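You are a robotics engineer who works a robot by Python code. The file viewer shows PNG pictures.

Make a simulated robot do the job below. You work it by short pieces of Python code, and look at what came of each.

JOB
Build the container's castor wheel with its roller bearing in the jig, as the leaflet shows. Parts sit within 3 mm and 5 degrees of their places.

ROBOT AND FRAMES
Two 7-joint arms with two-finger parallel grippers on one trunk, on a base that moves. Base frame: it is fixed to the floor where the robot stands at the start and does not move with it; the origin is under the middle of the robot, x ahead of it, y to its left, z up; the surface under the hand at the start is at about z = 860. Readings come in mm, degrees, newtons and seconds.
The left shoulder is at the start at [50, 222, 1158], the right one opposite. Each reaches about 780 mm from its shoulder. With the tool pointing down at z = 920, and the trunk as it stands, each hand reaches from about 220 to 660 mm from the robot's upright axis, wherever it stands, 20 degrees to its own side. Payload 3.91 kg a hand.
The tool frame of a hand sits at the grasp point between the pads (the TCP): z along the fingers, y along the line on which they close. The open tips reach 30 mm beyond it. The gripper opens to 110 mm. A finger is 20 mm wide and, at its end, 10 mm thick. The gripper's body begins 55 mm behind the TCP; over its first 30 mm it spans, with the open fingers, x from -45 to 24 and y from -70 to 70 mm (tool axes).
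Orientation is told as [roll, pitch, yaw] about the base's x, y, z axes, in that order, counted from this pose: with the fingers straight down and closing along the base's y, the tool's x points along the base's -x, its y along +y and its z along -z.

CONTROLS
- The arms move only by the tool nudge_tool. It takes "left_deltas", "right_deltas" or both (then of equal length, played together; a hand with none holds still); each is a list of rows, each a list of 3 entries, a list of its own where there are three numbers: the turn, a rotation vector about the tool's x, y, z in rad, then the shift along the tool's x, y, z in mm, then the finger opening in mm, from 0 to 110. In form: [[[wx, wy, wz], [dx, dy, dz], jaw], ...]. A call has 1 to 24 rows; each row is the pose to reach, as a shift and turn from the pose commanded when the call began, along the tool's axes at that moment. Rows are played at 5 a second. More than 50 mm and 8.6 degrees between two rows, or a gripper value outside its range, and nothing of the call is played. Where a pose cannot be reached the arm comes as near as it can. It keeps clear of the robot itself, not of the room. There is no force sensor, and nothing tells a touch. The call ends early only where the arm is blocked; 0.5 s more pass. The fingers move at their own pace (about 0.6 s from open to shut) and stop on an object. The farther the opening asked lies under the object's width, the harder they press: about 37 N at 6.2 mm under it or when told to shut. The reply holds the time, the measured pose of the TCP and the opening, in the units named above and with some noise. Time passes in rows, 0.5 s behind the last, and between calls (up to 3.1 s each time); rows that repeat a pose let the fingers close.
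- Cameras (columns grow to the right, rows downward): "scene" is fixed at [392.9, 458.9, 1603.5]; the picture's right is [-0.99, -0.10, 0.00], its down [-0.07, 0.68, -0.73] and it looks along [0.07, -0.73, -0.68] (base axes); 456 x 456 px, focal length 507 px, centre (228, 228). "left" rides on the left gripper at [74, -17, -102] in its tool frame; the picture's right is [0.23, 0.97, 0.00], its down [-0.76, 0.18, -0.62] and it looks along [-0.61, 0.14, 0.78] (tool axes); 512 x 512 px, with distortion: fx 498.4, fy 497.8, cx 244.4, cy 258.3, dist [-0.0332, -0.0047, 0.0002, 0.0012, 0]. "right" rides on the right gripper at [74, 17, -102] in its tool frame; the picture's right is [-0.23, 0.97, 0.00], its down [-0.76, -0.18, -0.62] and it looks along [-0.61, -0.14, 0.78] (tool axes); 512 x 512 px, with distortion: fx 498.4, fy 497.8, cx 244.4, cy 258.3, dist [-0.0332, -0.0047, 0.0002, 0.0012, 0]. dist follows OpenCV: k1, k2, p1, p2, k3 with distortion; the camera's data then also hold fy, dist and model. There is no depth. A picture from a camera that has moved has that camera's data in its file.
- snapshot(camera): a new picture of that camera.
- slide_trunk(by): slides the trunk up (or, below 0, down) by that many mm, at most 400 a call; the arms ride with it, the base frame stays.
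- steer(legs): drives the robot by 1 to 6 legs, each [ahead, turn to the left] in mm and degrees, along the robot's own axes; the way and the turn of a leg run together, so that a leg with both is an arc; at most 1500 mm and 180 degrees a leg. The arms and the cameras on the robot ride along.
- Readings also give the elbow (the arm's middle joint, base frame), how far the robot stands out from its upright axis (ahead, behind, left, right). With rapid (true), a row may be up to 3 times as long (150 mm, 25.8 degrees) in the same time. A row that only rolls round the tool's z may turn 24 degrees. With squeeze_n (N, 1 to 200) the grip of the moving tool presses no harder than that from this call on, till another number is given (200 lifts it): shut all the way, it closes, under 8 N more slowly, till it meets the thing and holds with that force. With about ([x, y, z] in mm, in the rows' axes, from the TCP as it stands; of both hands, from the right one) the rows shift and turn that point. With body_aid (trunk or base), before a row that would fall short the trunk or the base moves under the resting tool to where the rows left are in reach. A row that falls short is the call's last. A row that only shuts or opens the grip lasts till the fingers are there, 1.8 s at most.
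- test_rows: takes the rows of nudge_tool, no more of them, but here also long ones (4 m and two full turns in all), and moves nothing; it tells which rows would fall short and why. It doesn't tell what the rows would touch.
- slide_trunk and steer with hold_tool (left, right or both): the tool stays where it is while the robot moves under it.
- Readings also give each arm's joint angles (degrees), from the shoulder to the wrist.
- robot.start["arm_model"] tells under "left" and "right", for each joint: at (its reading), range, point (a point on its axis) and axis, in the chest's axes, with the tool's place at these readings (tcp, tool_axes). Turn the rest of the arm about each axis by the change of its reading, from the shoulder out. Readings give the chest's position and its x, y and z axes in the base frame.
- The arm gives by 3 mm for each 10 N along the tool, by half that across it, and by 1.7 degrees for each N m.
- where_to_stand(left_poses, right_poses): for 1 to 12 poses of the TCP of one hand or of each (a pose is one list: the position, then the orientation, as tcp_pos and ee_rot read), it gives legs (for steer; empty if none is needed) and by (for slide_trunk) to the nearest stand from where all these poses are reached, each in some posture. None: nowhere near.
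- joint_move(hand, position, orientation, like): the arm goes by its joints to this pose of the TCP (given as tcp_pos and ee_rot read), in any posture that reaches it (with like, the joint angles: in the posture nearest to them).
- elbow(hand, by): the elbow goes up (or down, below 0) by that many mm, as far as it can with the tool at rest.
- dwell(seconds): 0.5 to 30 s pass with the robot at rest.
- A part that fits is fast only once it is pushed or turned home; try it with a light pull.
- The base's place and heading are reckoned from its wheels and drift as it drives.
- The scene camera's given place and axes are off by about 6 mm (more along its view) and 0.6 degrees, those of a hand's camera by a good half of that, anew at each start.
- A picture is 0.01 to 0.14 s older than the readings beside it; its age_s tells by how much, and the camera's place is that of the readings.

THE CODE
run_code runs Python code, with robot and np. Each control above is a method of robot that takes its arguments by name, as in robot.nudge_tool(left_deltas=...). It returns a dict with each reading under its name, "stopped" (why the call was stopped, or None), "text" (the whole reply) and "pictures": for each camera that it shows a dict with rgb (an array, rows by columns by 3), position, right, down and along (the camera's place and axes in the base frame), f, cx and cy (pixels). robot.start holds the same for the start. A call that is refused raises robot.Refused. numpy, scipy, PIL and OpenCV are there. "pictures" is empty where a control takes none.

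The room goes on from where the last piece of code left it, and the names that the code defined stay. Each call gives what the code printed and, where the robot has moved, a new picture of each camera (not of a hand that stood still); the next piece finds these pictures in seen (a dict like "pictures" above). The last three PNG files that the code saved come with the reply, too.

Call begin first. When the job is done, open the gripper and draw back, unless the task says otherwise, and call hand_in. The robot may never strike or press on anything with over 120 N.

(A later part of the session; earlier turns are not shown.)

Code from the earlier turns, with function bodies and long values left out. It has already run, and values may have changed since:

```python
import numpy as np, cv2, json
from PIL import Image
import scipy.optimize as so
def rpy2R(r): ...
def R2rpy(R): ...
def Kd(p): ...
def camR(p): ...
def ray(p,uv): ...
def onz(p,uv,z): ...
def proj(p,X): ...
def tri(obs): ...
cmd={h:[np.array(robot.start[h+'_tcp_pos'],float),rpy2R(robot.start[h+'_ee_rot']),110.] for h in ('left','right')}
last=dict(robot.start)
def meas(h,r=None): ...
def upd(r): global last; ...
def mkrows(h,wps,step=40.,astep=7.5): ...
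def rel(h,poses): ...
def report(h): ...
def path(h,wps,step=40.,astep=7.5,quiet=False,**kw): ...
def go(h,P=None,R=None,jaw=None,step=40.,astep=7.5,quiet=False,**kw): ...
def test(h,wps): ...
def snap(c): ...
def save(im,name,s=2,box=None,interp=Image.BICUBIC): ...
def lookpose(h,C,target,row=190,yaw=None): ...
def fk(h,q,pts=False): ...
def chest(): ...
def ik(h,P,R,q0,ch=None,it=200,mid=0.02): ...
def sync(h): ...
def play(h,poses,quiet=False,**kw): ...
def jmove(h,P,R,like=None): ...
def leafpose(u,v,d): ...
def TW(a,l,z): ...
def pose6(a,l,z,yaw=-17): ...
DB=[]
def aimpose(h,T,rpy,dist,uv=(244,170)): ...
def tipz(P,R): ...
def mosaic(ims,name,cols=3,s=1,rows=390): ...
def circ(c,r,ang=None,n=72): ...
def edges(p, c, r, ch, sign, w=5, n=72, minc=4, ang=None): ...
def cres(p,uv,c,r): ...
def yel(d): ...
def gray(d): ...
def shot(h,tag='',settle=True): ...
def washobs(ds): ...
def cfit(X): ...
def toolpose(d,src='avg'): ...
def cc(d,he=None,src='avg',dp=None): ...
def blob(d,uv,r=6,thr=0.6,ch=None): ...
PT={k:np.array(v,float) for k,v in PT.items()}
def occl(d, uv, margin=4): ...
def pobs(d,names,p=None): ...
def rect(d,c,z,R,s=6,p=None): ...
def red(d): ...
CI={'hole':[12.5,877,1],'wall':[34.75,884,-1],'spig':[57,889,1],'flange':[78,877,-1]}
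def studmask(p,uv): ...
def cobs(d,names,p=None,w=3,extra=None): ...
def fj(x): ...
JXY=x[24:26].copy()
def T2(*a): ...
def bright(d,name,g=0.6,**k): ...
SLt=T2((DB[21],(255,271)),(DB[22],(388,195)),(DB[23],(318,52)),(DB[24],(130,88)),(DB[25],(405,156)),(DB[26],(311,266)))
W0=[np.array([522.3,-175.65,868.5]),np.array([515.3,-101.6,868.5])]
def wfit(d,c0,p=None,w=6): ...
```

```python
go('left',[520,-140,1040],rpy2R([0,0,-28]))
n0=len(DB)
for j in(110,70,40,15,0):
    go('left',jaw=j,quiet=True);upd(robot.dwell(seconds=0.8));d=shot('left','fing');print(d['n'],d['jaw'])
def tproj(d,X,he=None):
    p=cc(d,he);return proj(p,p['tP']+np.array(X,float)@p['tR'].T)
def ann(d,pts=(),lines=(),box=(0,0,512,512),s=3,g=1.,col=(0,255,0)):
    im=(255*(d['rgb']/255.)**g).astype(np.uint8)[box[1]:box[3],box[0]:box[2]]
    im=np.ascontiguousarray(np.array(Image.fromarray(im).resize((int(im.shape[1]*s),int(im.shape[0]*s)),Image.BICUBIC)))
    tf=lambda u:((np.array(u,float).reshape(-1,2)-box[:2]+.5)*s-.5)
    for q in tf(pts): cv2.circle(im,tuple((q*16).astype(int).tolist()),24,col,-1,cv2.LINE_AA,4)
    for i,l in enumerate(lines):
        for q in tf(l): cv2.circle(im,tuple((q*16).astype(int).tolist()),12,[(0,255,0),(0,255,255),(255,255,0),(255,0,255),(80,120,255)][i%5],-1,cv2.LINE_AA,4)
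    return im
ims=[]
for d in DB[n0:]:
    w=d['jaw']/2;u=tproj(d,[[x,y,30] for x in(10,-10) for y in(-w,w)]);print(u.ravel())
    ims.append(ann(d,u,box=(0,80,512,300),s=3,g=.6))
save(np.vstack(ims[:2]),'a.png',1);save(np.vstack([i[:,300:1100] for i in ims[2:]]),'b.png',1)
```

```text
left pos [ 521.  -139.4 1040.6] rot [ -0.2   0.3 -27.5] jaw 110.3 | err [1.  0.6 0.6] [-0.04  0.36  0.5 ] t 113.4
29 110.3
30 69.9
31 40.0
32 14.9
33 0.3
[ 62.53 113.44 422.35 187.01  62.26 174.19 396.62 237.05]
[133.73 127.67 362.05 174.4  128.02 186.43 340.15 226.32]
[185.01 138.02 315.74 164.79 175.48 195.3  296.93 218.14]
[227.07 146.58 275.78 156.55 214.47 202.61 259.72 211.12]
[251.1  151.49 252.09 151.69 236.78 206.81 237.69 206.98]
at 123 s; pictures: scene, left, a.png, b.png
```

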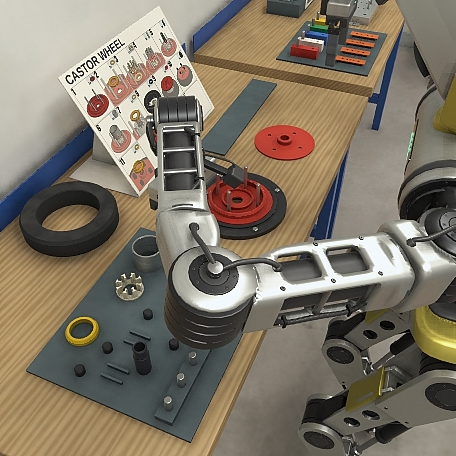

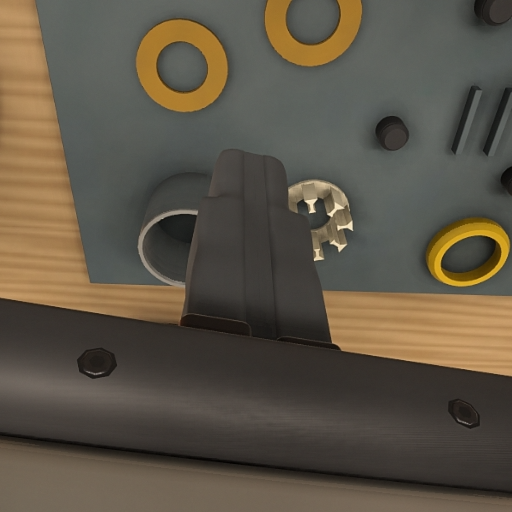

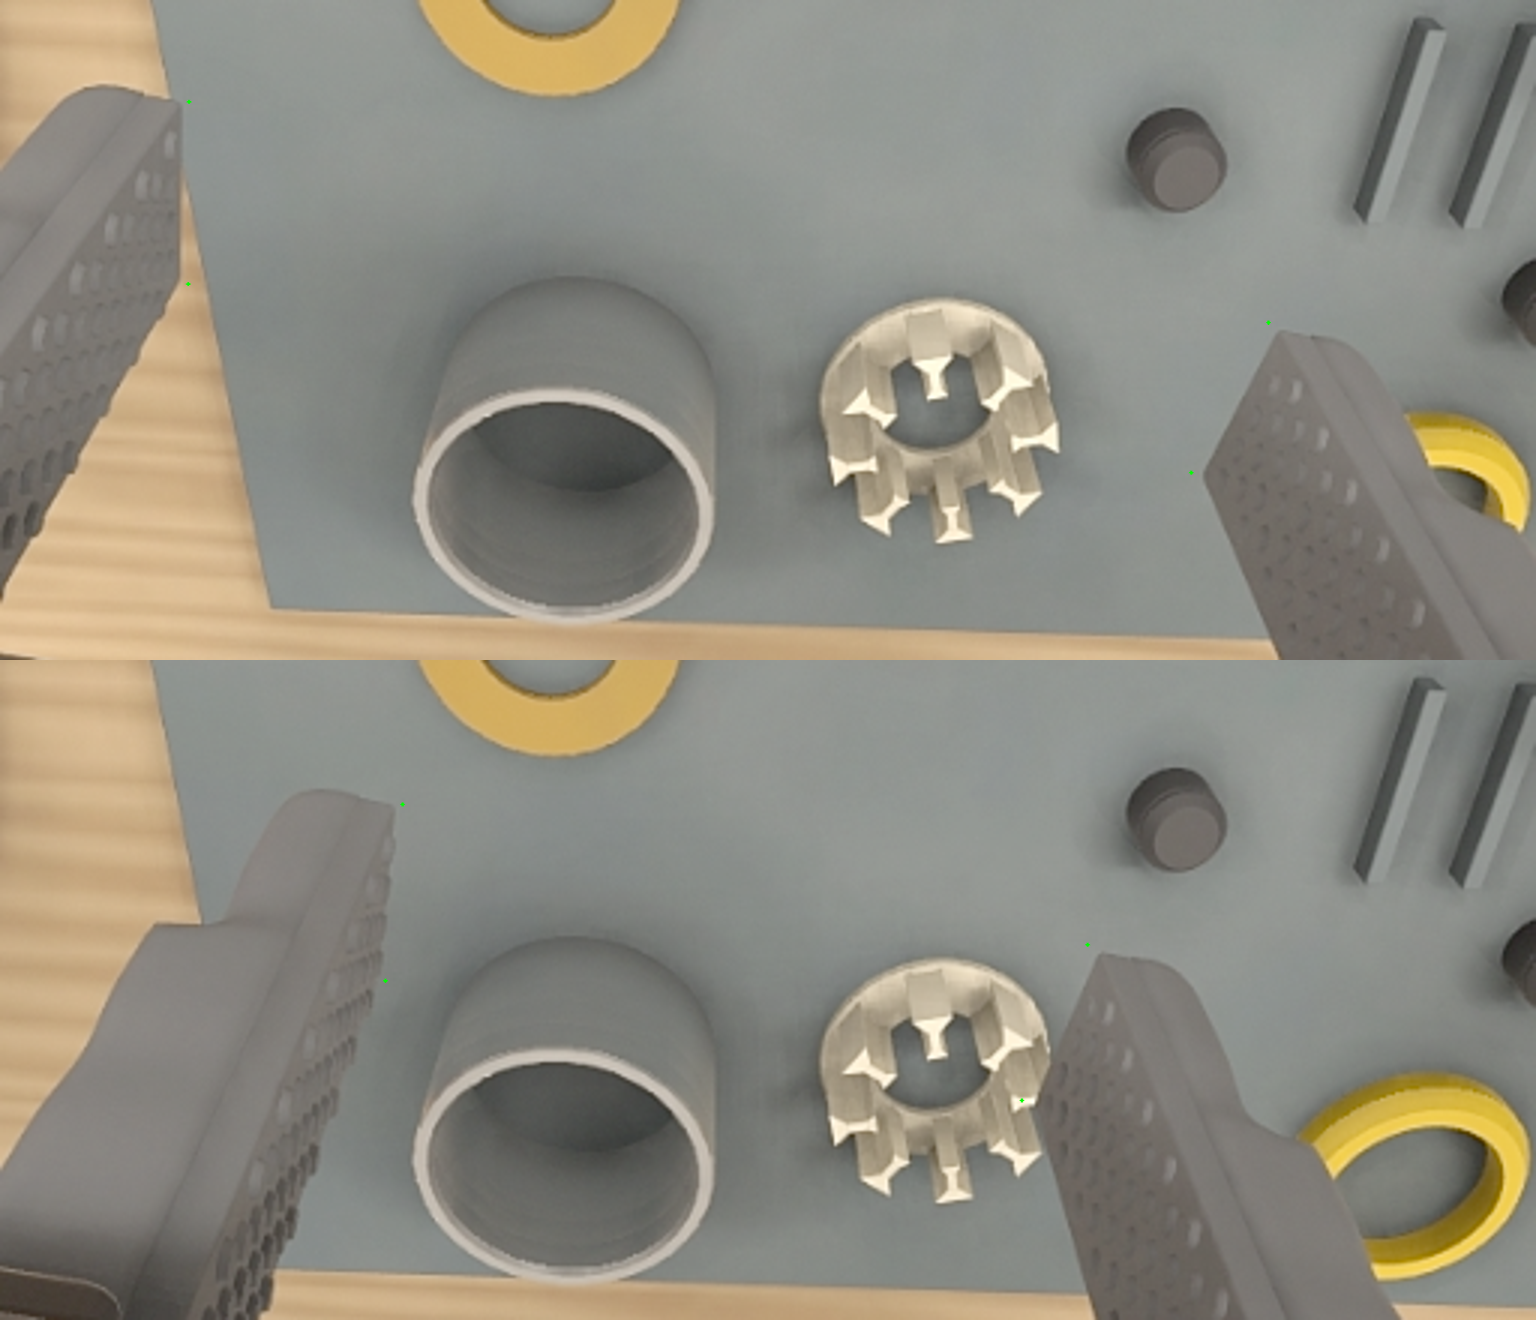

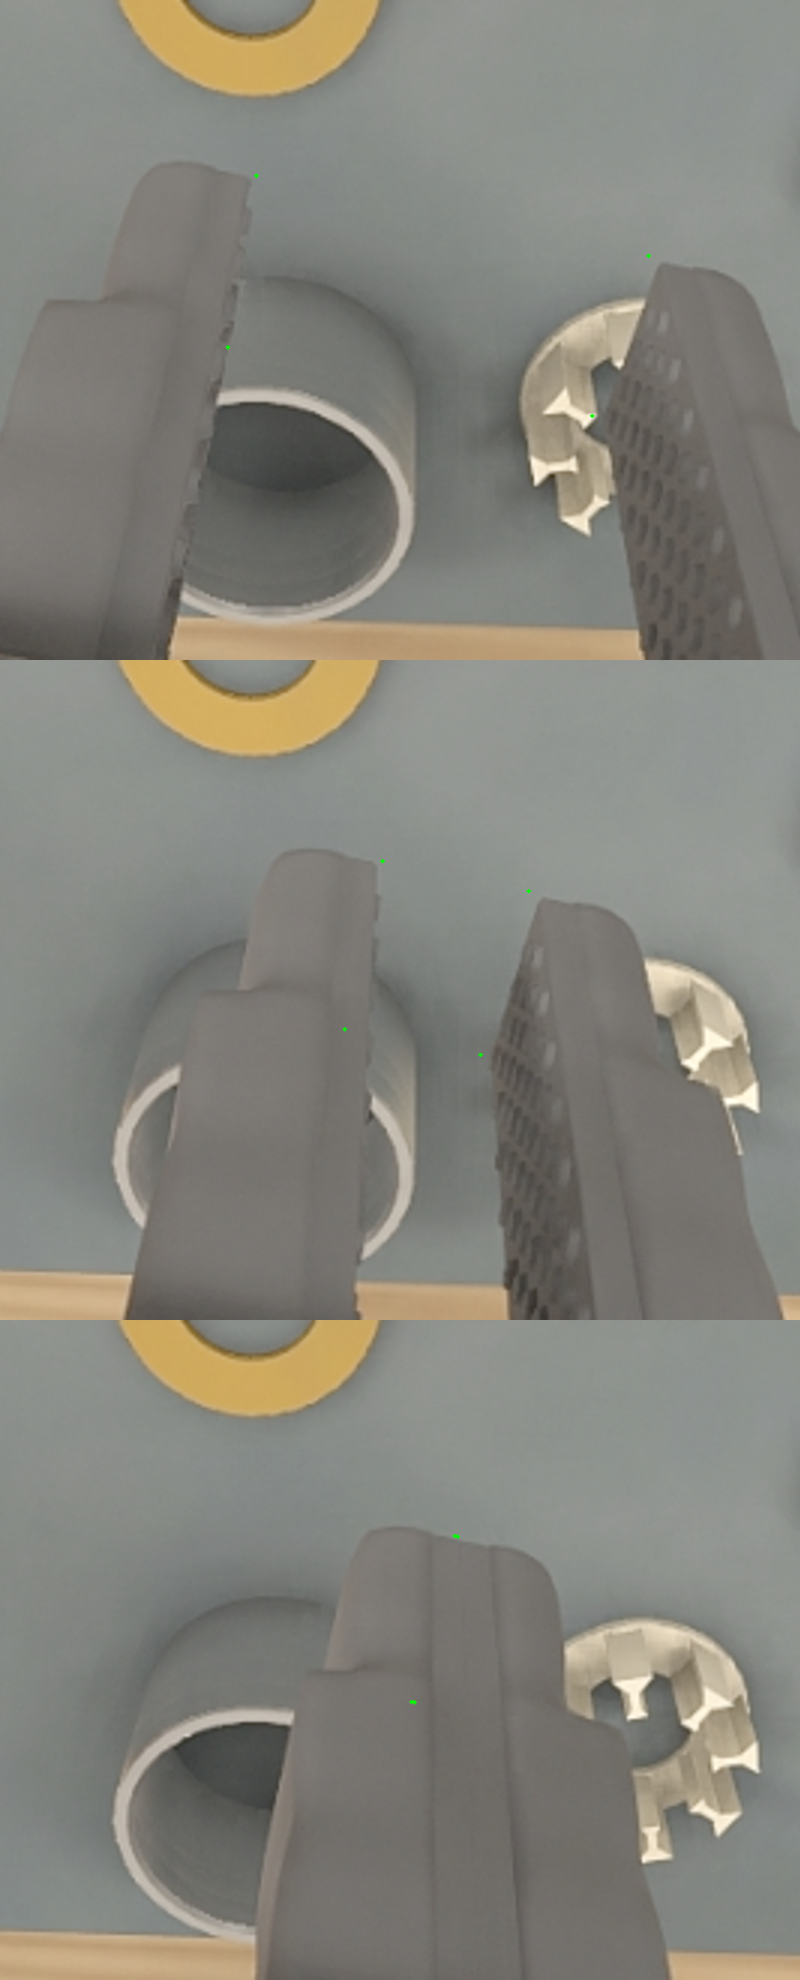

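```python
def mvcirc(ds,c,rs,chf=gray,w=3,it=3,minc=5,angsel=None,fixz=False,verbose=True,cams=None):
    # rs: list of [r,dz,sign]; shared axis. returns centre, radii
    c=np.array(c,float);rs=np.array(rs,float)
    ps=cams or [cc(d) for d in ds]
    for k in range(it):
        O=[]
        for i,(d,p) in enumerate(zip(ds,ps)):
            u=proj(p,c)
            if not(0<u[0]<512 and 0<u[1]<400):continue
            ch=chf(d)
            for j,(r,dz,sg) in enumerate(rs):
                uv,a=edges(p,c+[0,0,dz],r,ch,sg,w=w,minc=minc,n=60 if r>8 else 30)
                if len(uv):
                    ok=~occl(d,uv)
                    if angsel: ok&=angsel(p,c,a,j)
                    if ok.sum()>8:O.append((i,j,uv[ok]))
        ids=sorted({o[0] for o in O});n=len(rs)
        def f(x):
            out=[]
            for i,j,uv in O:
                o=x[3+n+3*ids.index(i):][:3]
                out.append(cres(ps[i],uv,[x[0]+o[0],x[1]+o[1],(c[2] if fixz else x[2])+rs[j,1]+o[2]],x[3+j])/.2)
            return np.concatenate(out+[x[3+n:]/.5*2])
        s=so.least_squares(f,np.r_[c,rs[:,0],np.zeros(3*len(ids))],loss='soft_l1');c=s.x[:3].copy();rs[:,0]=s.x[3:3+n]
    if verbose:print('c',c,'r',rs[:,0],'views',[ds[i]['n'] for i in ids],'rms',round(np.sqrt(np.mean(s.fun**2))*.2,2),'off',np.abs(s.x[3+n:]).max().round(2))
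    return c,rs[:,0]
MV=DB[:13]+DB[19:30]
print('race');RA,_=mvcirc(MV,[613.7,-199.4,908],[[30.5,0,-1],[27.5,0,1]],w=4)
print('washers');W=[mvcirc(MV,w,[[25.1,0,-1],[13.8,0,1]],chf=red,w=4,minc=10)[0] for w in W0]
print('sleeve');SL,_=mvcirc(MV,SLt,[[8.3,0,1]],w=3)
print('ring');RI,_=mvcirc(MV,[695.4,-23.5,874],[[20,0,1]],chf=red,w=5,minc=8)
RO=[]
for i in range(8):
    RO.append(mvcirc(DB[25:29]+[DB[12],DB[8],DB[21]],np.array([429.3,-177.1,902])+np.array([12.37,40.1,0])*i,[[4.6,0,-1]],w=3)[0])
```

```text
race
c [ 614.36 -199.87  910.1 ] r [29.65 26.96] views [0, 1, 2, 3, 4, 5, 6, 7, 10, 11, 12, 19, 20, 29] rms 0.67 off 0.97
washers
c [ 522.25 -175.5   869.09] r [24.95 14.07] views [0, 1, 2, 3, 4, 5, 6, 7, 8, 9, 10, 11, 12, 19, 25, 27, 28, 29] rms 0.12 off 1.21
c [ 515.16 -101.6   869.09] r [24.95 14.08] views [0, 1, 2, 3, 4, 5, 6, 7, 8, 9, 10, 11, 12, 24, 25, 26, 27, 28, 29] rms 0.11 off 1.12
sleeve
c [572.17  36.82 932.43] r [8.56] views [7, 11, 21, 22, 23, 24, 25, 26] rms 0.35 off 5.02
ring
c [694.66 -23.82 877.73] r [20.41] views [4, 7, 8, 11, 12, 21, 22, 23, 24] rms 0.13 off 1.35
c [ 430.77 -178.18  900.78] r [5.39] views [27, 28, 12, 8] rms 0.16 off 0.92
c [ 443.53 -137.89  900.64] r [5.43] views [27, 28, 12, 8] rms 0.15 off 0.74
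c [456.09 -97.53 900.89] r [5.44] views [25, 27, 28, 12, 8] rms 0.22 off 0.94
c [468.43 -57.42 901.08] r [5.38] views [25, 26, 27, 28, 12, 8, 21] rms 0.19 off 0.94
c [480.35 -17.45 901.42] r [5.29] views [25, 26, 27, 12, 21] rms 0.16 off 0.8
c [492.95  22.71 901.43] r [5.29] views [25, 26, 27, 8, 21] rms 0.19 off 0.67
c [505.31  62.78 901.2 ] r [5.29] views [25, 26, 21] rms 0.25 off 0.4
numpy/_core/fromnumeric.py:3860: RuntimeWarning: Mean of empty slice.
  return _methods._mean(a, axis=axis, dtype=dtype,
numpy/_core/_methods.py:144: RuntimeWarning: invalid value encountered in scalar divide
  ret = ret.dtype.type(ret / rcount)
Traceback (most recent call last):
  File "code38", line 35, in <module>
    RO.append(mvcirc(DB[25:29]+[DB[12],DB[8],DB[21]],np.array([429.3,-177.1,902])+np.array([12.37,40.1,0])*i,[[4.6,0,-1]],w=3)[0])
              ~~~~~~^^^^^^^^^^^^^^^^^^^^^^^^^^^^^^^^^^^^^^^^^^^^^^^^^^^^^^^^^^^^^^^^^^^^^^^^^^^^^^^^^^^^^^^^^^^^^^^^^^^^^^^^^^
  File "code38", line 26, in mvcirc
    if verbose:print('c',c,'r',rs[:,0],'views',[ds[i]['n'] for i in ids],'rms',round(np.sqrt(np.mean(s.fun**2))*.2,2),'off',np.abs(s.x[3+n:]).max().round(2))
                                                                                                                            ~~~~~~~~~~~~~~~~~~~~~^^
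ValueError: zero-size array to reduction operation maximum which has no identity
at 123 s; pictures: none, as the robot has not moved
```

```python
RO=[np.array([430.9,-178.1,901.1])+np.array([12.42,40.15,0])*i for i in range(8)]
CV=[DB[i] for i in(19,20,29,3,5,4)]
CG=np.array([636.5,-124,869.])
sc_=[]
for z in np.arange(880,896,1.):
    ims=[(rect(d,CG,z,30,4).astype(float).mean(2)>205)*1. for d in CV[:3]+[DB[4],DB[5]]]
    sc_.append((z,round(np.mean(np.mean(ims,0)**2)/np.mean(ims),3)))
print(sc_)
zt=max(sc_,key=lambda t:t[1])[0]
save(np.vstack([np.hstack([rect(d,CG,zt,32,8) for d in CV[:3]]),np.hstack([rect(d,CG,869,32,8) for d in CV[:3]])]),'a.png',1)
print('cage base');CB,_=mvcirc(MV,CG,[[25,0,-1],[14,0,1]],chf=red,w=4,minc=10)
```

```text
[(np.float64(880.0), np.float64(0.321)), (np.float64(881.0), np.float64(0.344)), (np.float64(882.0), np.float64(0.373)), (np.float64(883.0), np.float64(0.41)), (np.float64(884.0), np.float64(0.46)), (np.float64(885.0), np.float64(0.526)), (np.float64(886.0), np.float64(0.601)), (np.float64(887.0), np.float64(0.665)), (np.float64(888.0), np.float64(0.687)), (np.float64(889.0), np.float64(0.664)), (np.float64(890.0), np.float64(0.597)), (np.float64(891.0), np.float64(0.517)), (np.float64(892.0), np.float64(0.455)), (np.float64(893.0), np.float64(0.409)), (np.float64(894.0), np.float64(0.374)), (np.float64(895.0), np.float64(0.349))]
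cage base
c [ 634.59 -123.82  869.97] r [25.26 13.2 ] views [0, 1, 2, 3, 4, 5, 6, 7, 8, 9, 10, 11, 12, 19, 20, 23, 24, 25, 29] rms 0.92 off 1.98
at 123 s; pictures: a.png
```

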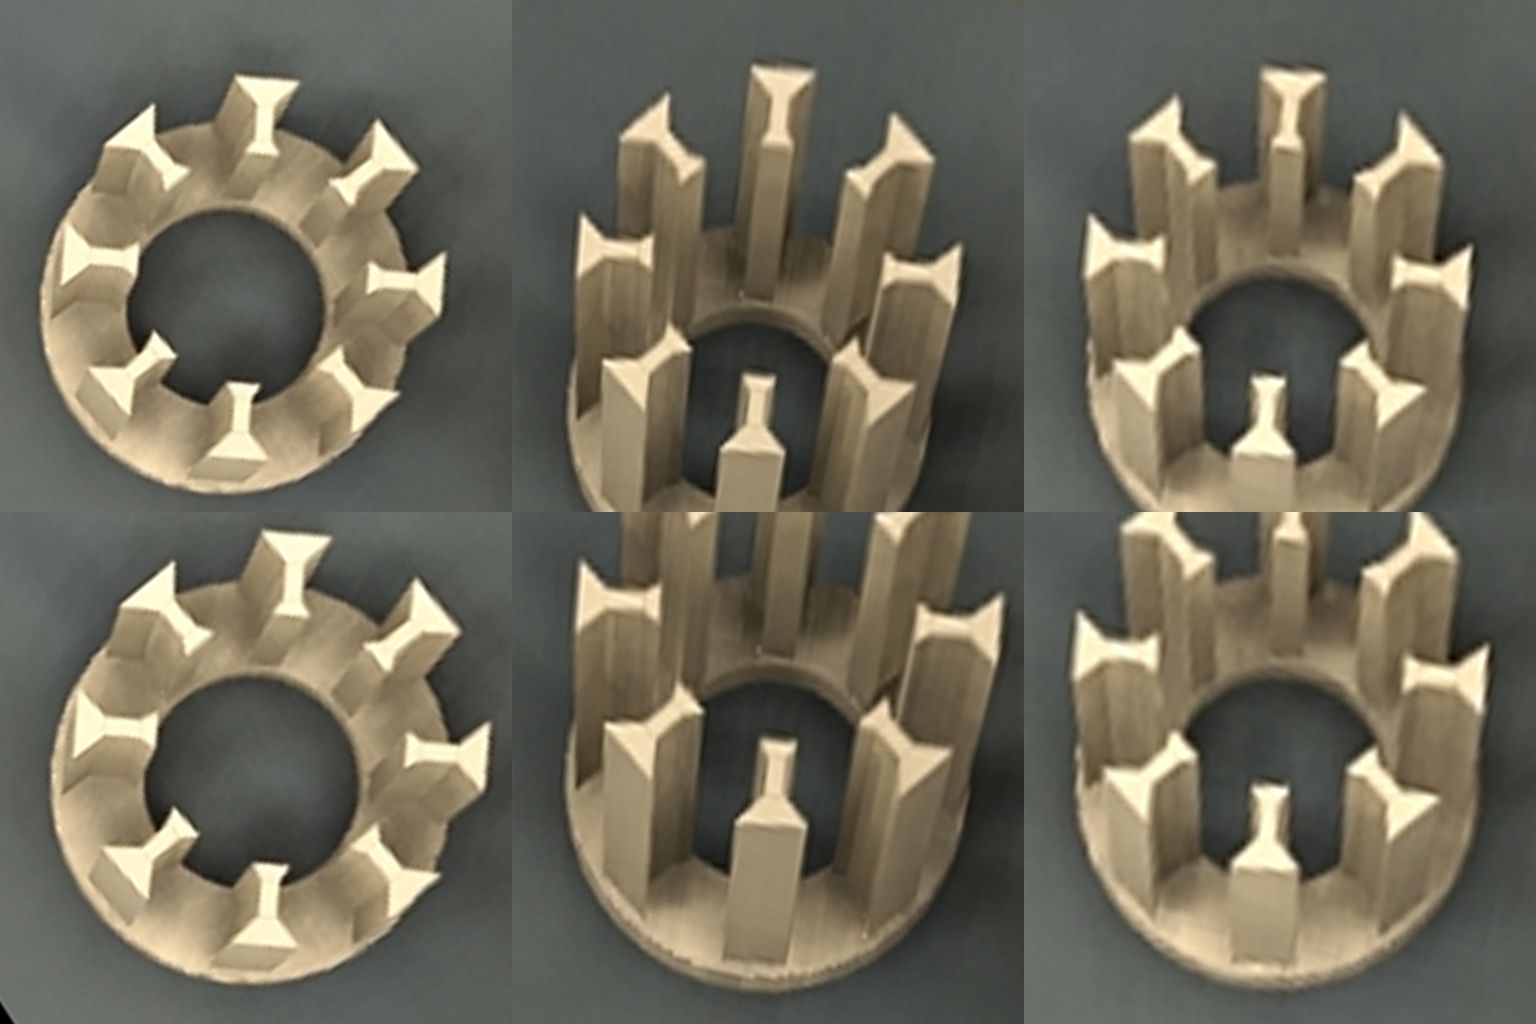

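```python
def Y(yaw): return rpy2R([0,0,yaw])
def loc(d,c,rs,chf=gray,w=4,minc=6,p=None,it=2,freez=True,extra=None,n=72):
    # circles of known radius on one axis: rs=[[r,dz,sign]]; returns centre, rms, count
    p=p or cc(d);c=np.array(c,float);ch=chf(d);z0=c[2]
    for k in range(it):
        O=[]
        for r,dz,sg in rs:
            uv,a=edges(p,c+[0,0,dz],r,ch,sg,w=w if k==0 else min(w,3),minc=minc,n=n)
            if len(uv):
                ok=~occl(d,uv)
                if extra is not None: ok&=~extra(p,uv)
                if ok.sum()>3:O.append((r,dz,uv[ok]))
        def f(x): return np.concatenate([cres(p,uv,[x[0],x[1],(x[2] if freez else z0)+dz],r)/.1 for r,dz,uv in O]+[[(x[2]-z0)/5]])
        s=so.least_squares(f,c,loss='cauchy');c=s.x.copy()
    return c,round(float(np.median(np.abs(s.fun))*.1),3),len(s.fun)
def tip(d,p=None):
    p=p or cc(d);return p['tP']+p['tR']@np.array([0,0,30.])
def mv(h,dx,**k): return go(h,cmd[h][0]+np.array(dx,float),**k)
WR=[[24.95,0,-1],[14.07,0,1]]
YW=-62.4
path('left',[([W[0][0],W[0][1],1000],Y(YW),66),([W[0][0],W[0][1],920],None,66,25)])
d=shot('left','w');c,e,n=loc(d,W[0],WR,red,w=7,minc=10);print(c,e,n,c-tip(d))
```

```text
left pos [ 522.8 -175.   918.4] rot [  0.    0.2 -62.2] jaw 66.0 | err [ 0.55  0.5  -1.6 ] [0.18 0.09 0.2 ] t 124.8
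[ 522.25 -175.5   869.09] 0.0 1 [ -0.69  -0.5  -19.51]
at 125 s; pictures: scene, left
```

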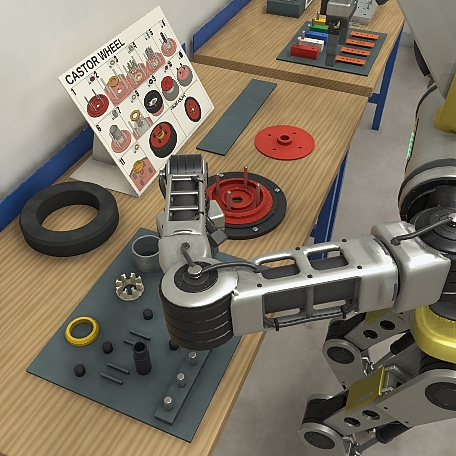

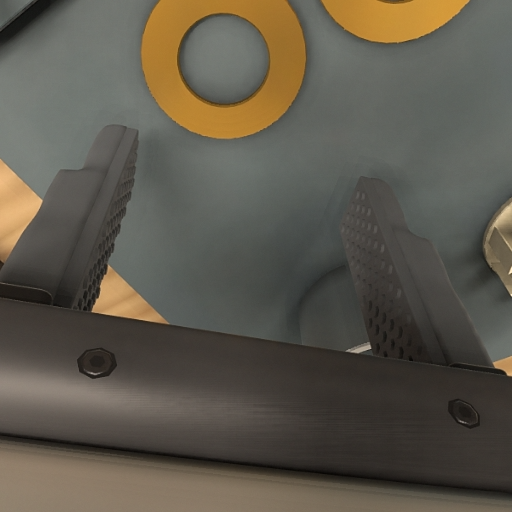

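```python
p=cc(d);print(proj(p,np.array([W[0],W[1],RA,CB])),proj(d,np.array([W[0],W[1]])))
print(onz(p,(224,57),869),onz(seen['left'],(224,57),869))
print(p['position'],d['position'],seen['left']['position'],d['age_s'])
upd(robot.dwell(seconds=.5));print(last['text'])
save(d,'a.png',1)
```

```text
[[241.34 151.45]
 [399.57 -53.81]
 [386.26 391.79]
 [549.61 232.77]] [[239.66 152.58]
 [402.91 -57.1 ]]
[ 497.94 -155.03  869.  ] [ 498.58 -154.97  869.  ]
[ 472.06 -116.68 1024.12] [ 474.3 -117.2 1020.8] [ 474.3 -117.2 1020.8] 0.105
t: 125.9
left_tcp_pos: [522.7, -175.1, 918.8]
left_ee_rot: [0.0, 0.1, -62.2]
left_gripper_width: 66.0
left_joint angles: [86.3, 36.3, -94.8, 102.3, 85.7, -83.8, 19.0]
left_elbow: [460.8, 103.1, 1142.9]
right_tcp_pos: [262.0, -680.8, 1120.1]
right_ee_rot: [-0.1, 0.4, -15.0]
right_gripper_width: 109.9
right_joint angles: [15.6, 123.5, -10.2, 111.2, 122.9, -85.9, 12.5]
right_elbow: [-24.6, -653.1, 1319.1]
trunk travel left (down, up): [-399.0, 83.0]
robot x, y, heading: [69.9, -188.5, -14.7]
stands out: [491.0, 293.0, 443.0, 540.0]
chest position: [70.5, -187.8, 1159.9]
chest axes: [[0.9669, -0.2553, 0.0], [0.2553, 0.9669, 0.0], [0.0, 0.0, 1.0]]
at 126 s; pictures: scene, a.png
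```

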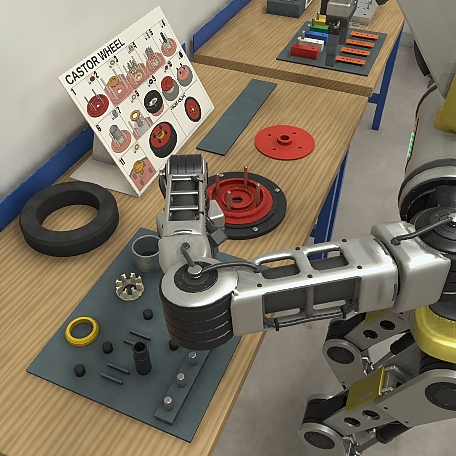

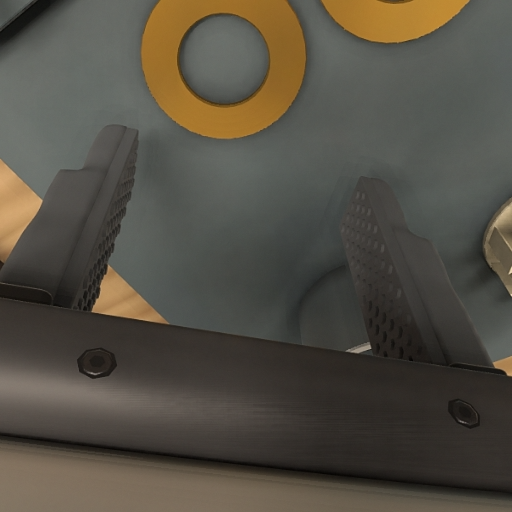

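```python
go('left',[510,-150,1030],step=25)
d=shot('left','w');p=cc(d)
for w in([498,-155,869.1],W[1]): print(loc(d,w,WR,red,w=7,minc=10))
save(ann(d,proj(p,np.array([W[0],W[1],RA,CB]+RO[:3])),s=2),'a.png',1)
```

```text
left pos [ 511.3 -148.7 1031.1] rot [  0.    0.1 -62.2] jaw 66.0 | err [1.3 1.3 1.1] [0.09 0.05 0.2 ] t 127.3
(array([ 498.17, -157.37,  868.85]), 0.044, 132)
(array([ 515.72, -102.18,  867.92]), 0.032, 51)
at 128 s; pictures: scene, left, a.png
```

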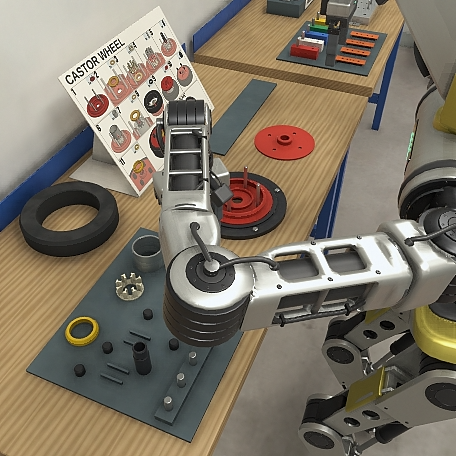

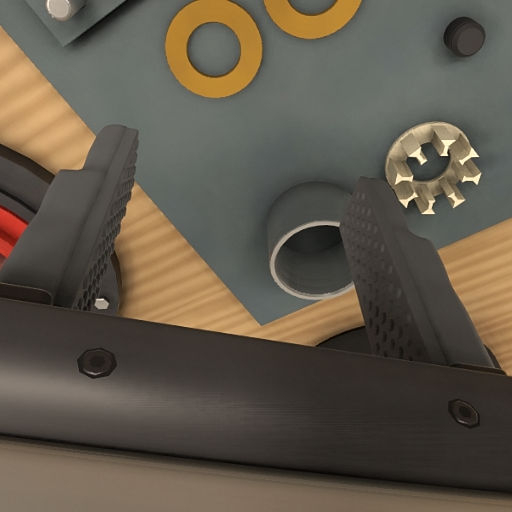

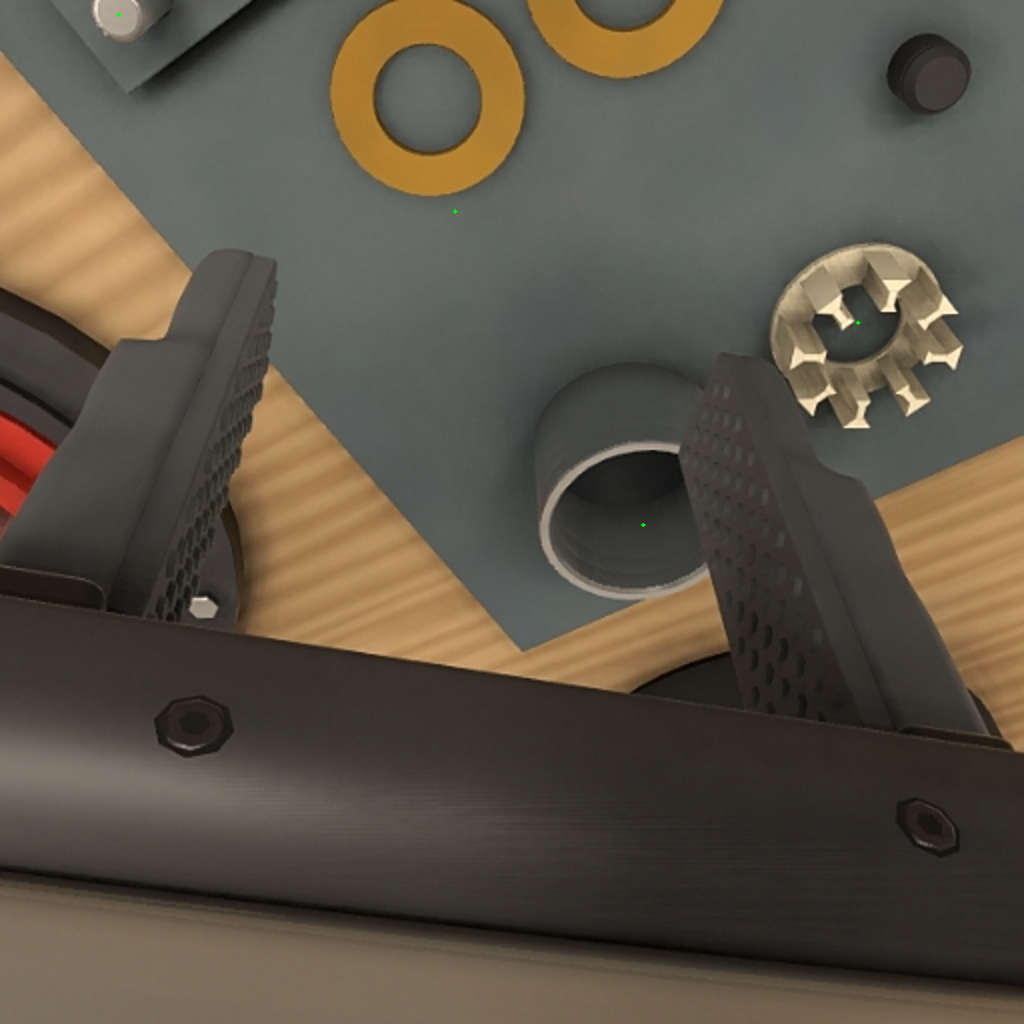

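```python
W[0]=np.array([498.2,-156.8,869.1])
path('left',[([W[0][0],W[0][1],960],None,62,25),([W[0][0],W[0][1],912],None,62,12)])
d=shot('left','w');c,e,n=loc(d,W[0],WR,red,w=7,minc=10);print(c,e,n,c-tip(d))
```

```text
left pos [ 499.3 -156.4  911.8] rot [  0.    0.1 -62.2] jaw 62.1 | err [ 1.1  0.4 -0.2] [0.09 0.05 0.2 ] t 129.6
[ 498.69 -156.67  868.28] 0.049 145 [ -0.1   -0.42 -12.5 ]
at 130 s; pictures: scene, left
```

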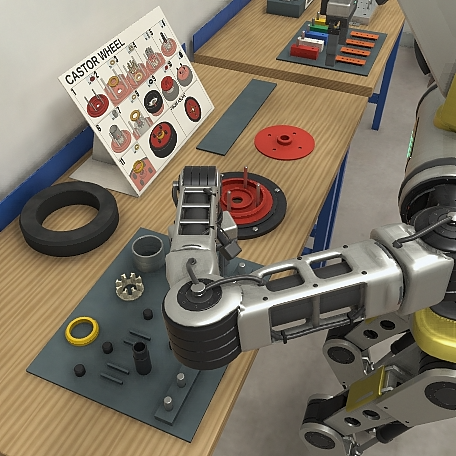

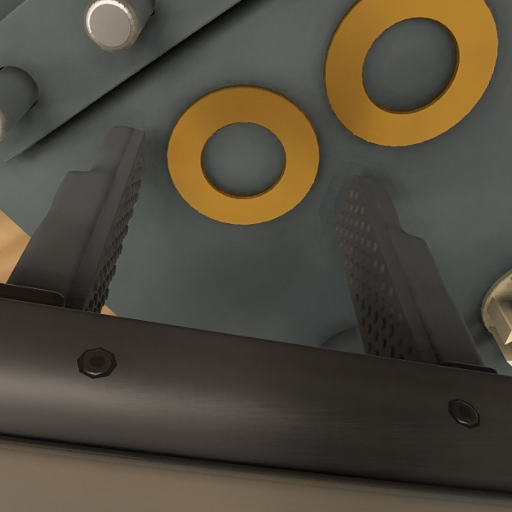

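```python
mv('left',[-0.1,-0.4,-11],step=6,quiet=True)
for dz in(0,-2,-1.5,-1):
    if dz: mv('left',[0,0,dz],quiet=True)
    d=shot('left','w');c,e,n=loc(d,W[0],WR,red,w=7,minc=10);print(cmd['left'][0],d['P'],c,e,n,c-tip(d))
```

```text
[ 498.1 -157.2  901. ] [ 498.8 -157.2  900.8] [ 498.41 -156.47  868.18] 0.055 145 [-0.27  0.51 -1.59]
[ 498.1 -157.2  899. ] [ 497.6 -156.1  899.1] [ 498.17 -156.66  868.13] 0.058 145 [-0.15 -0.51  0.39]
[ 498.1 -157.2  897.5] [ 498.6 -156.5  897.7] [ 498.45 -156.95  868.64] 0.058 145 [-0.15 -0.5   2.47]
[ 498.1 -157.2  896.5] [ 498.2 -154.5  896.2] [ 498.25 -156.2   868.41] 0.053 145 [-0.1  -0.49  3.45]
at 134 s; pictures: scene, left
```

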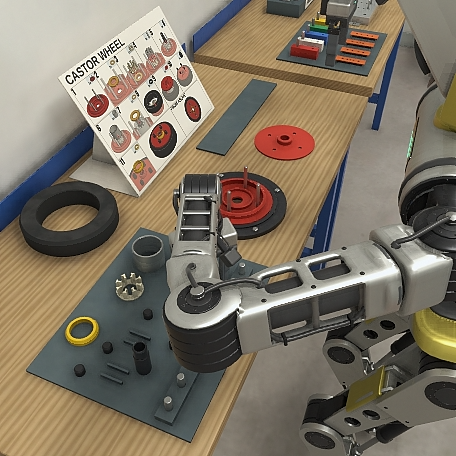

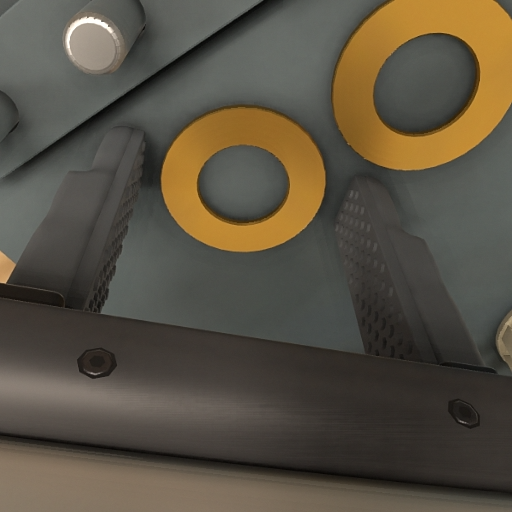

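```python
save(np.vstack([ann(x,box=(80,110,420,215),s=4,g=.55) for x in DB[-4:]]),'a.png',1)
```

```text
at 134 s; pictures: a.png
```

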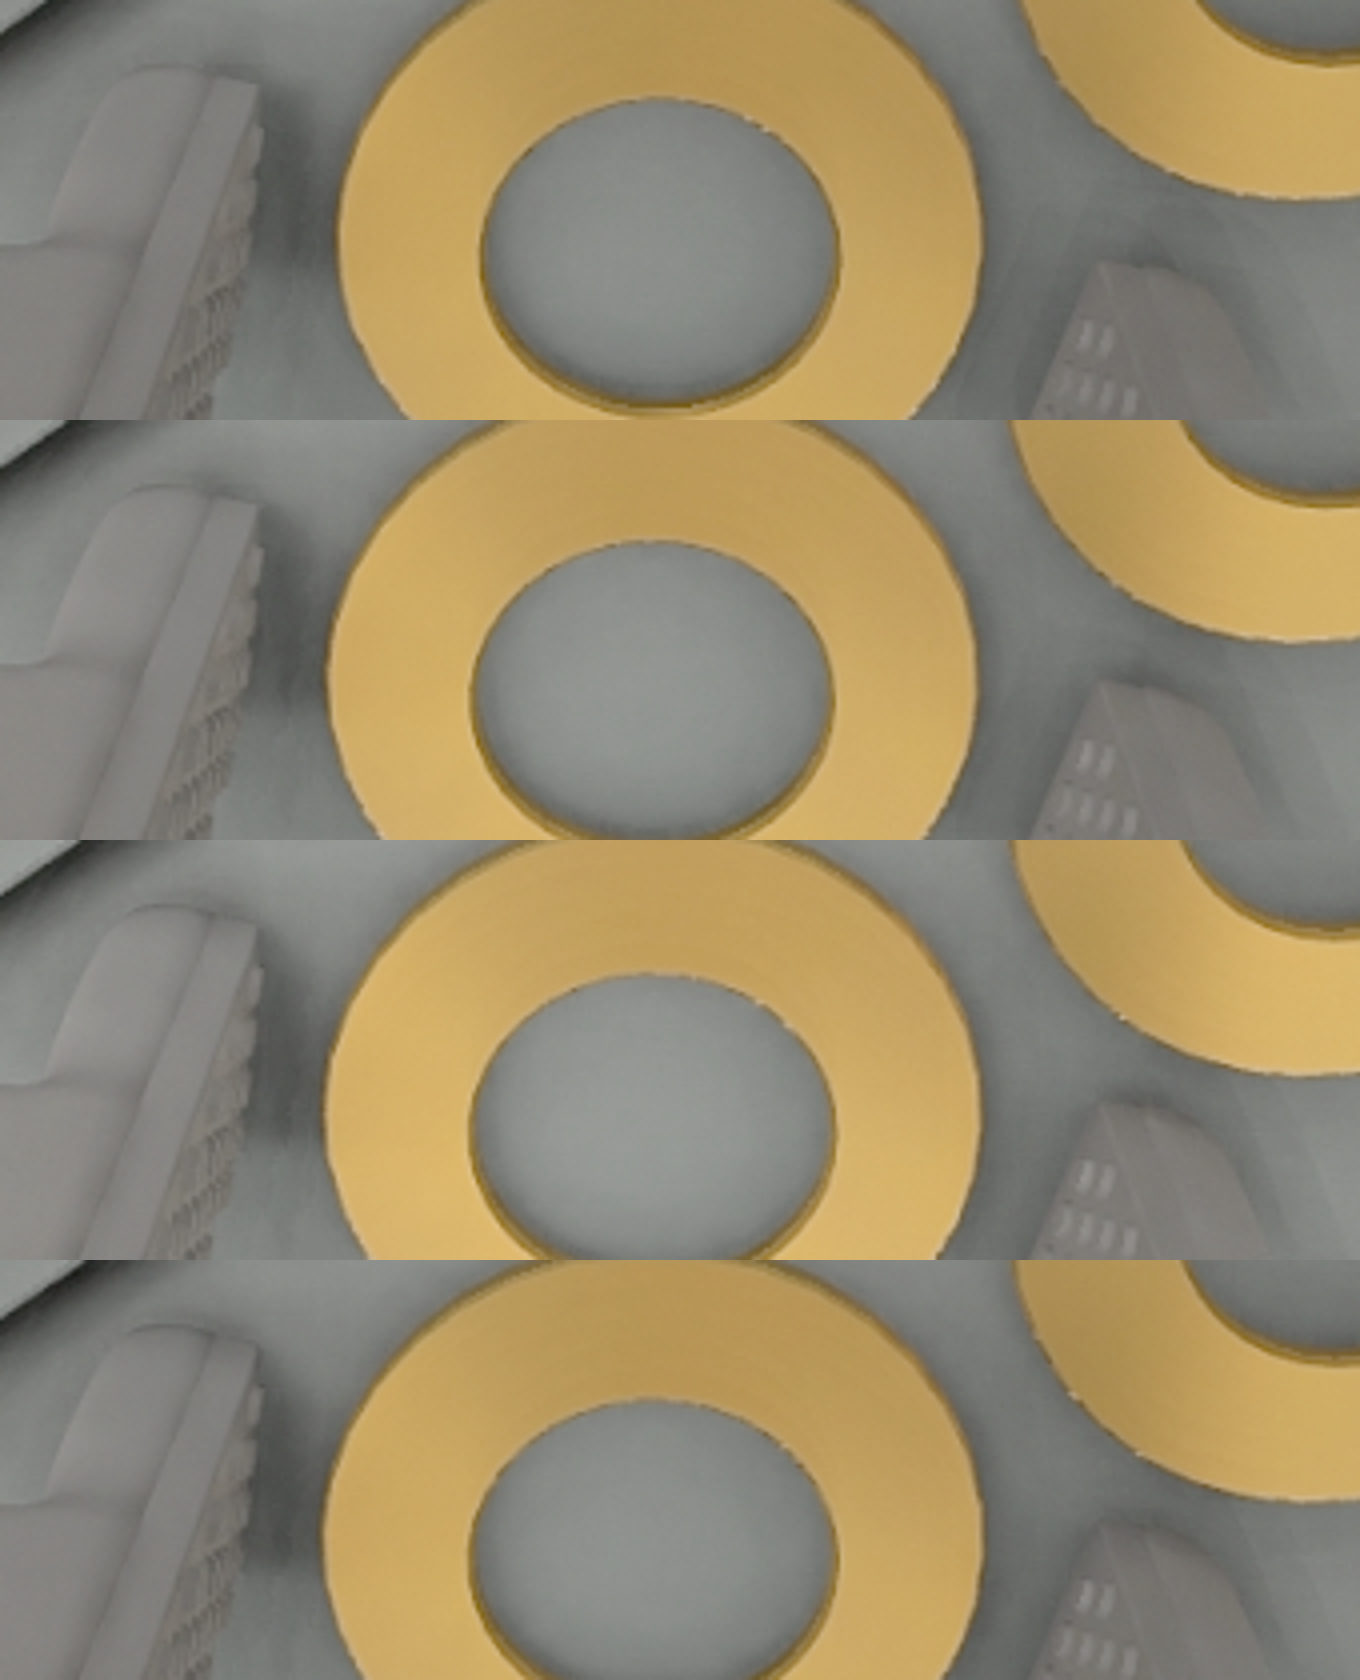

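```python
for dz in(-.8,-.8):
    mv('left',[0,0,dz],quiet=True)
    d=shot('left','w');c,e,n=loc(d,W[0],WR,red,w=7,minc=10);print(cmd['left'][0],d['P'],c,e,n,c-tip(d))
```

```text
[ 498.1 -157.2  895.7] [ 498.2 -154.6  896. ] [ 498.37 -156.33  868.35] 0.063 145 [-0.15 -0.41  3.72]
[ 498.1 -157.2  894.9] [ 498.2 -154.7  896. ] [ 498.27 -156.32  868.13] 0.055 145 [-0.17 -0.32  3.78]
at 136 s; pictures: scene
```

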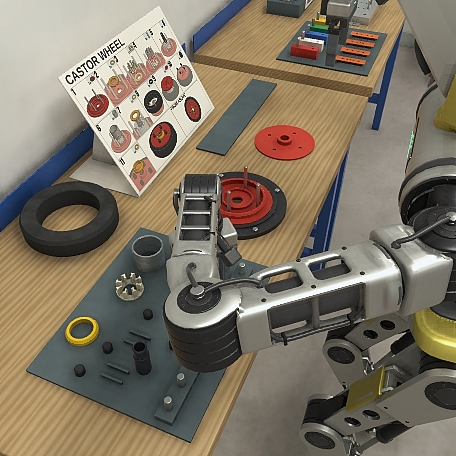

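```python
def grip(h,jaw,n=3,**k):
    r=play(h,[(cmd[h][0],cmd[h][1],jaw)]*n,quiet=True,**k);print('jaw',last[h+'_gripper_width'],'t',last['t']);return r
go('left',np.r_[cmd['left'][0][:2]+[-.1,-.4],896.6],quiet=True)
grip('left',0,squeeze_n=15)
d=shot('left','w');c,e,n=loc(d,W[0],WR,red,w=7,minc=10);print(c,e,n,c-tip(d))
mv('left',[0,0,30],step=10);
d=shot('left','w');c,e,n=loc(d,tip(d)+[0,0,3.3],WR,red,w=7,minc=10);print(c,e,n,c-tip(d))
```

```text
jaw 48.8 t 138.1
[ 498.62 -156.45  869.1 ] 0.042 122 [-0.13  0.61  4.  ]
left pos [ 498.5 -157.   926.6] rot [ -0.1   0.1 -62.2] jaw 48.8 | err [0.5 0.6 0. ] [0.04 0.14 0.2 ] t 139.6
[ 498.7  -156.67  899.06] 0.061 117 [0.07 0.34 3.58]
at 140 s; pictures: scene, left
```

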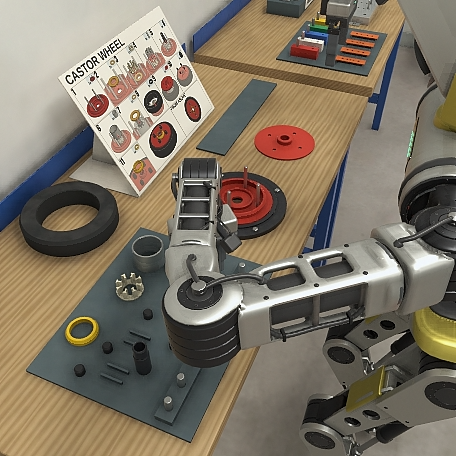

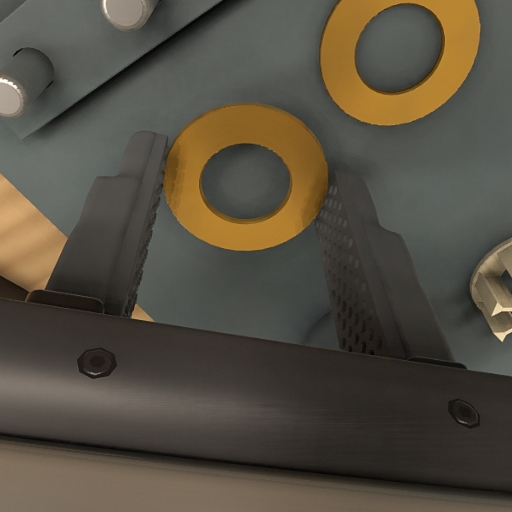

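```python
def cylmask(c,r,z0,z1,pad=1.5):
    def m(p,uv):
        pts=proj(p,np.vstack([circ([c[0],c[1],z0],r+pad,n=24),circ([c[0],c[1],z1],r+pad,n=24)]))
        h=cv2.convexHull(pts.astype(np.float32));uv=np.array(uv,float).reshape(-1,2)
        return np.array([cv2.pointPolygonTest(h,(float(a),float(b)),False)>=0 for a,b in uv],bool)
    return m
def anym(*ms):
    return lambda p,uv:np.any([m(p,uv) for m in ms],0)
def jigloc(d,pts=None,cis=None,extra=None,verbose=True,w0=6,sig=(1.0,.12)):
    pts=list(PT) if pts is None else pts;cis=list(CI) if cis is None else cis
    dp=np.zeros(6)
    for it in range(3):
        p=cc(d,dp=dp);po=pobs(d,[k for k in pts if np.all((proj(p,PT[k])>0)&(proj(p,PT[k])<512)) and (PT[k]-p['position'])@p['along']>30],p)
        if extra is not None: po={k:v for k,v in po.items() if k[0]=='s' and False or not extra(p,v)[0]}
        co=cobs(d,cis,p,w=w0 if it==0 else 3,extra=extra)
        def f(x):
            q=cc(d,dp=x);out=[x[:3]/sig[0],x[3:]/sig[1]]
            for k,uv in po.items(): out.append((proj(q,PT[k])-uv)/.5)
            for k,uv in co.items(): out.append(cres(q,uv,np.r_[JXY,CI[k][1]],CI[k][0])/.25)
            return np.concatenate(out)
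        s=so.least_squares(f,dp,loss='soft_l1');dp=s.x
    p=cc(d,dp=dp);d['dp']=dp
    if verbose: print('  jig dp',dp,{k:np.round(proj(p,PT[k])-v,1).tolist() for k,v in po.items()},{k:(len(v),round(float(np.median(np.abs(cres(p,v,np.r_[JXY,CI[k][1]],CI[k][0])))),2)) for k,v in co.items()})
    return p
def jigann(d,p,lines=(),pts=(),**k):
    return ann(d,list(proj(p,np.array(list(PT.values()))))+list(pts),[proj(p,circ(np.r_[JXY,z],r,n=60)) for r,z,_ in CI.values()]+list(lines),**k)
path('left',[([498,-157,990],None),(np.r_[JXY,990],None),(np.r_[JXY,945],None,None,15)],step=30)
def washer_at_jig():
    d=shot('left','wj');t=tip(d)
    p=jigloc(d,extra=cylmask(t,25,t[2],t[2]+4,3));c,e,n=loc(d,tip(d,p)+[0,0,3.5],WR,lambda d:d['rgb'][...,1].astype(float),p=p,w=5,minc=6)
    print('washer',c,e,n,'off',c[:2]-JXY,'tip',tip(d,p),'rel',c-tip(d,p));return d,p,c
d,p,c=washer_at_jig();save(jigann(d,p,s=2.5,box=(0,0,512,380)),'a.png',1)
```

```text
left pos [ 459.6 -391.6  945.7] rot [  0.    0.1 -62.2] jaw 48.8 | err [0.69 0.11 0.7 ] [0.09 0.05 0.2 ] t 143.4
  jig dp [-0.24 -0.63  1.23  0.03  0.06  0.08] {'s0': [1.2, 4.5], 's1': [-0.4, -0.1], 'b2': [0.5, 0.1], 'b3': [0.1, 0.2]} {'wall': (43, 0.11), 'spig': (38, 0.05), 'flange': (42, 0.03)}
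washer [ 459.18 -391.85  918.98] 0.064 104 off [ 0.27 -0.13] tip [ 459.07 -392.15  915.46] rel [0.11 0.31 3.51]
at 144 s; pictures: scene, left, a.png
```

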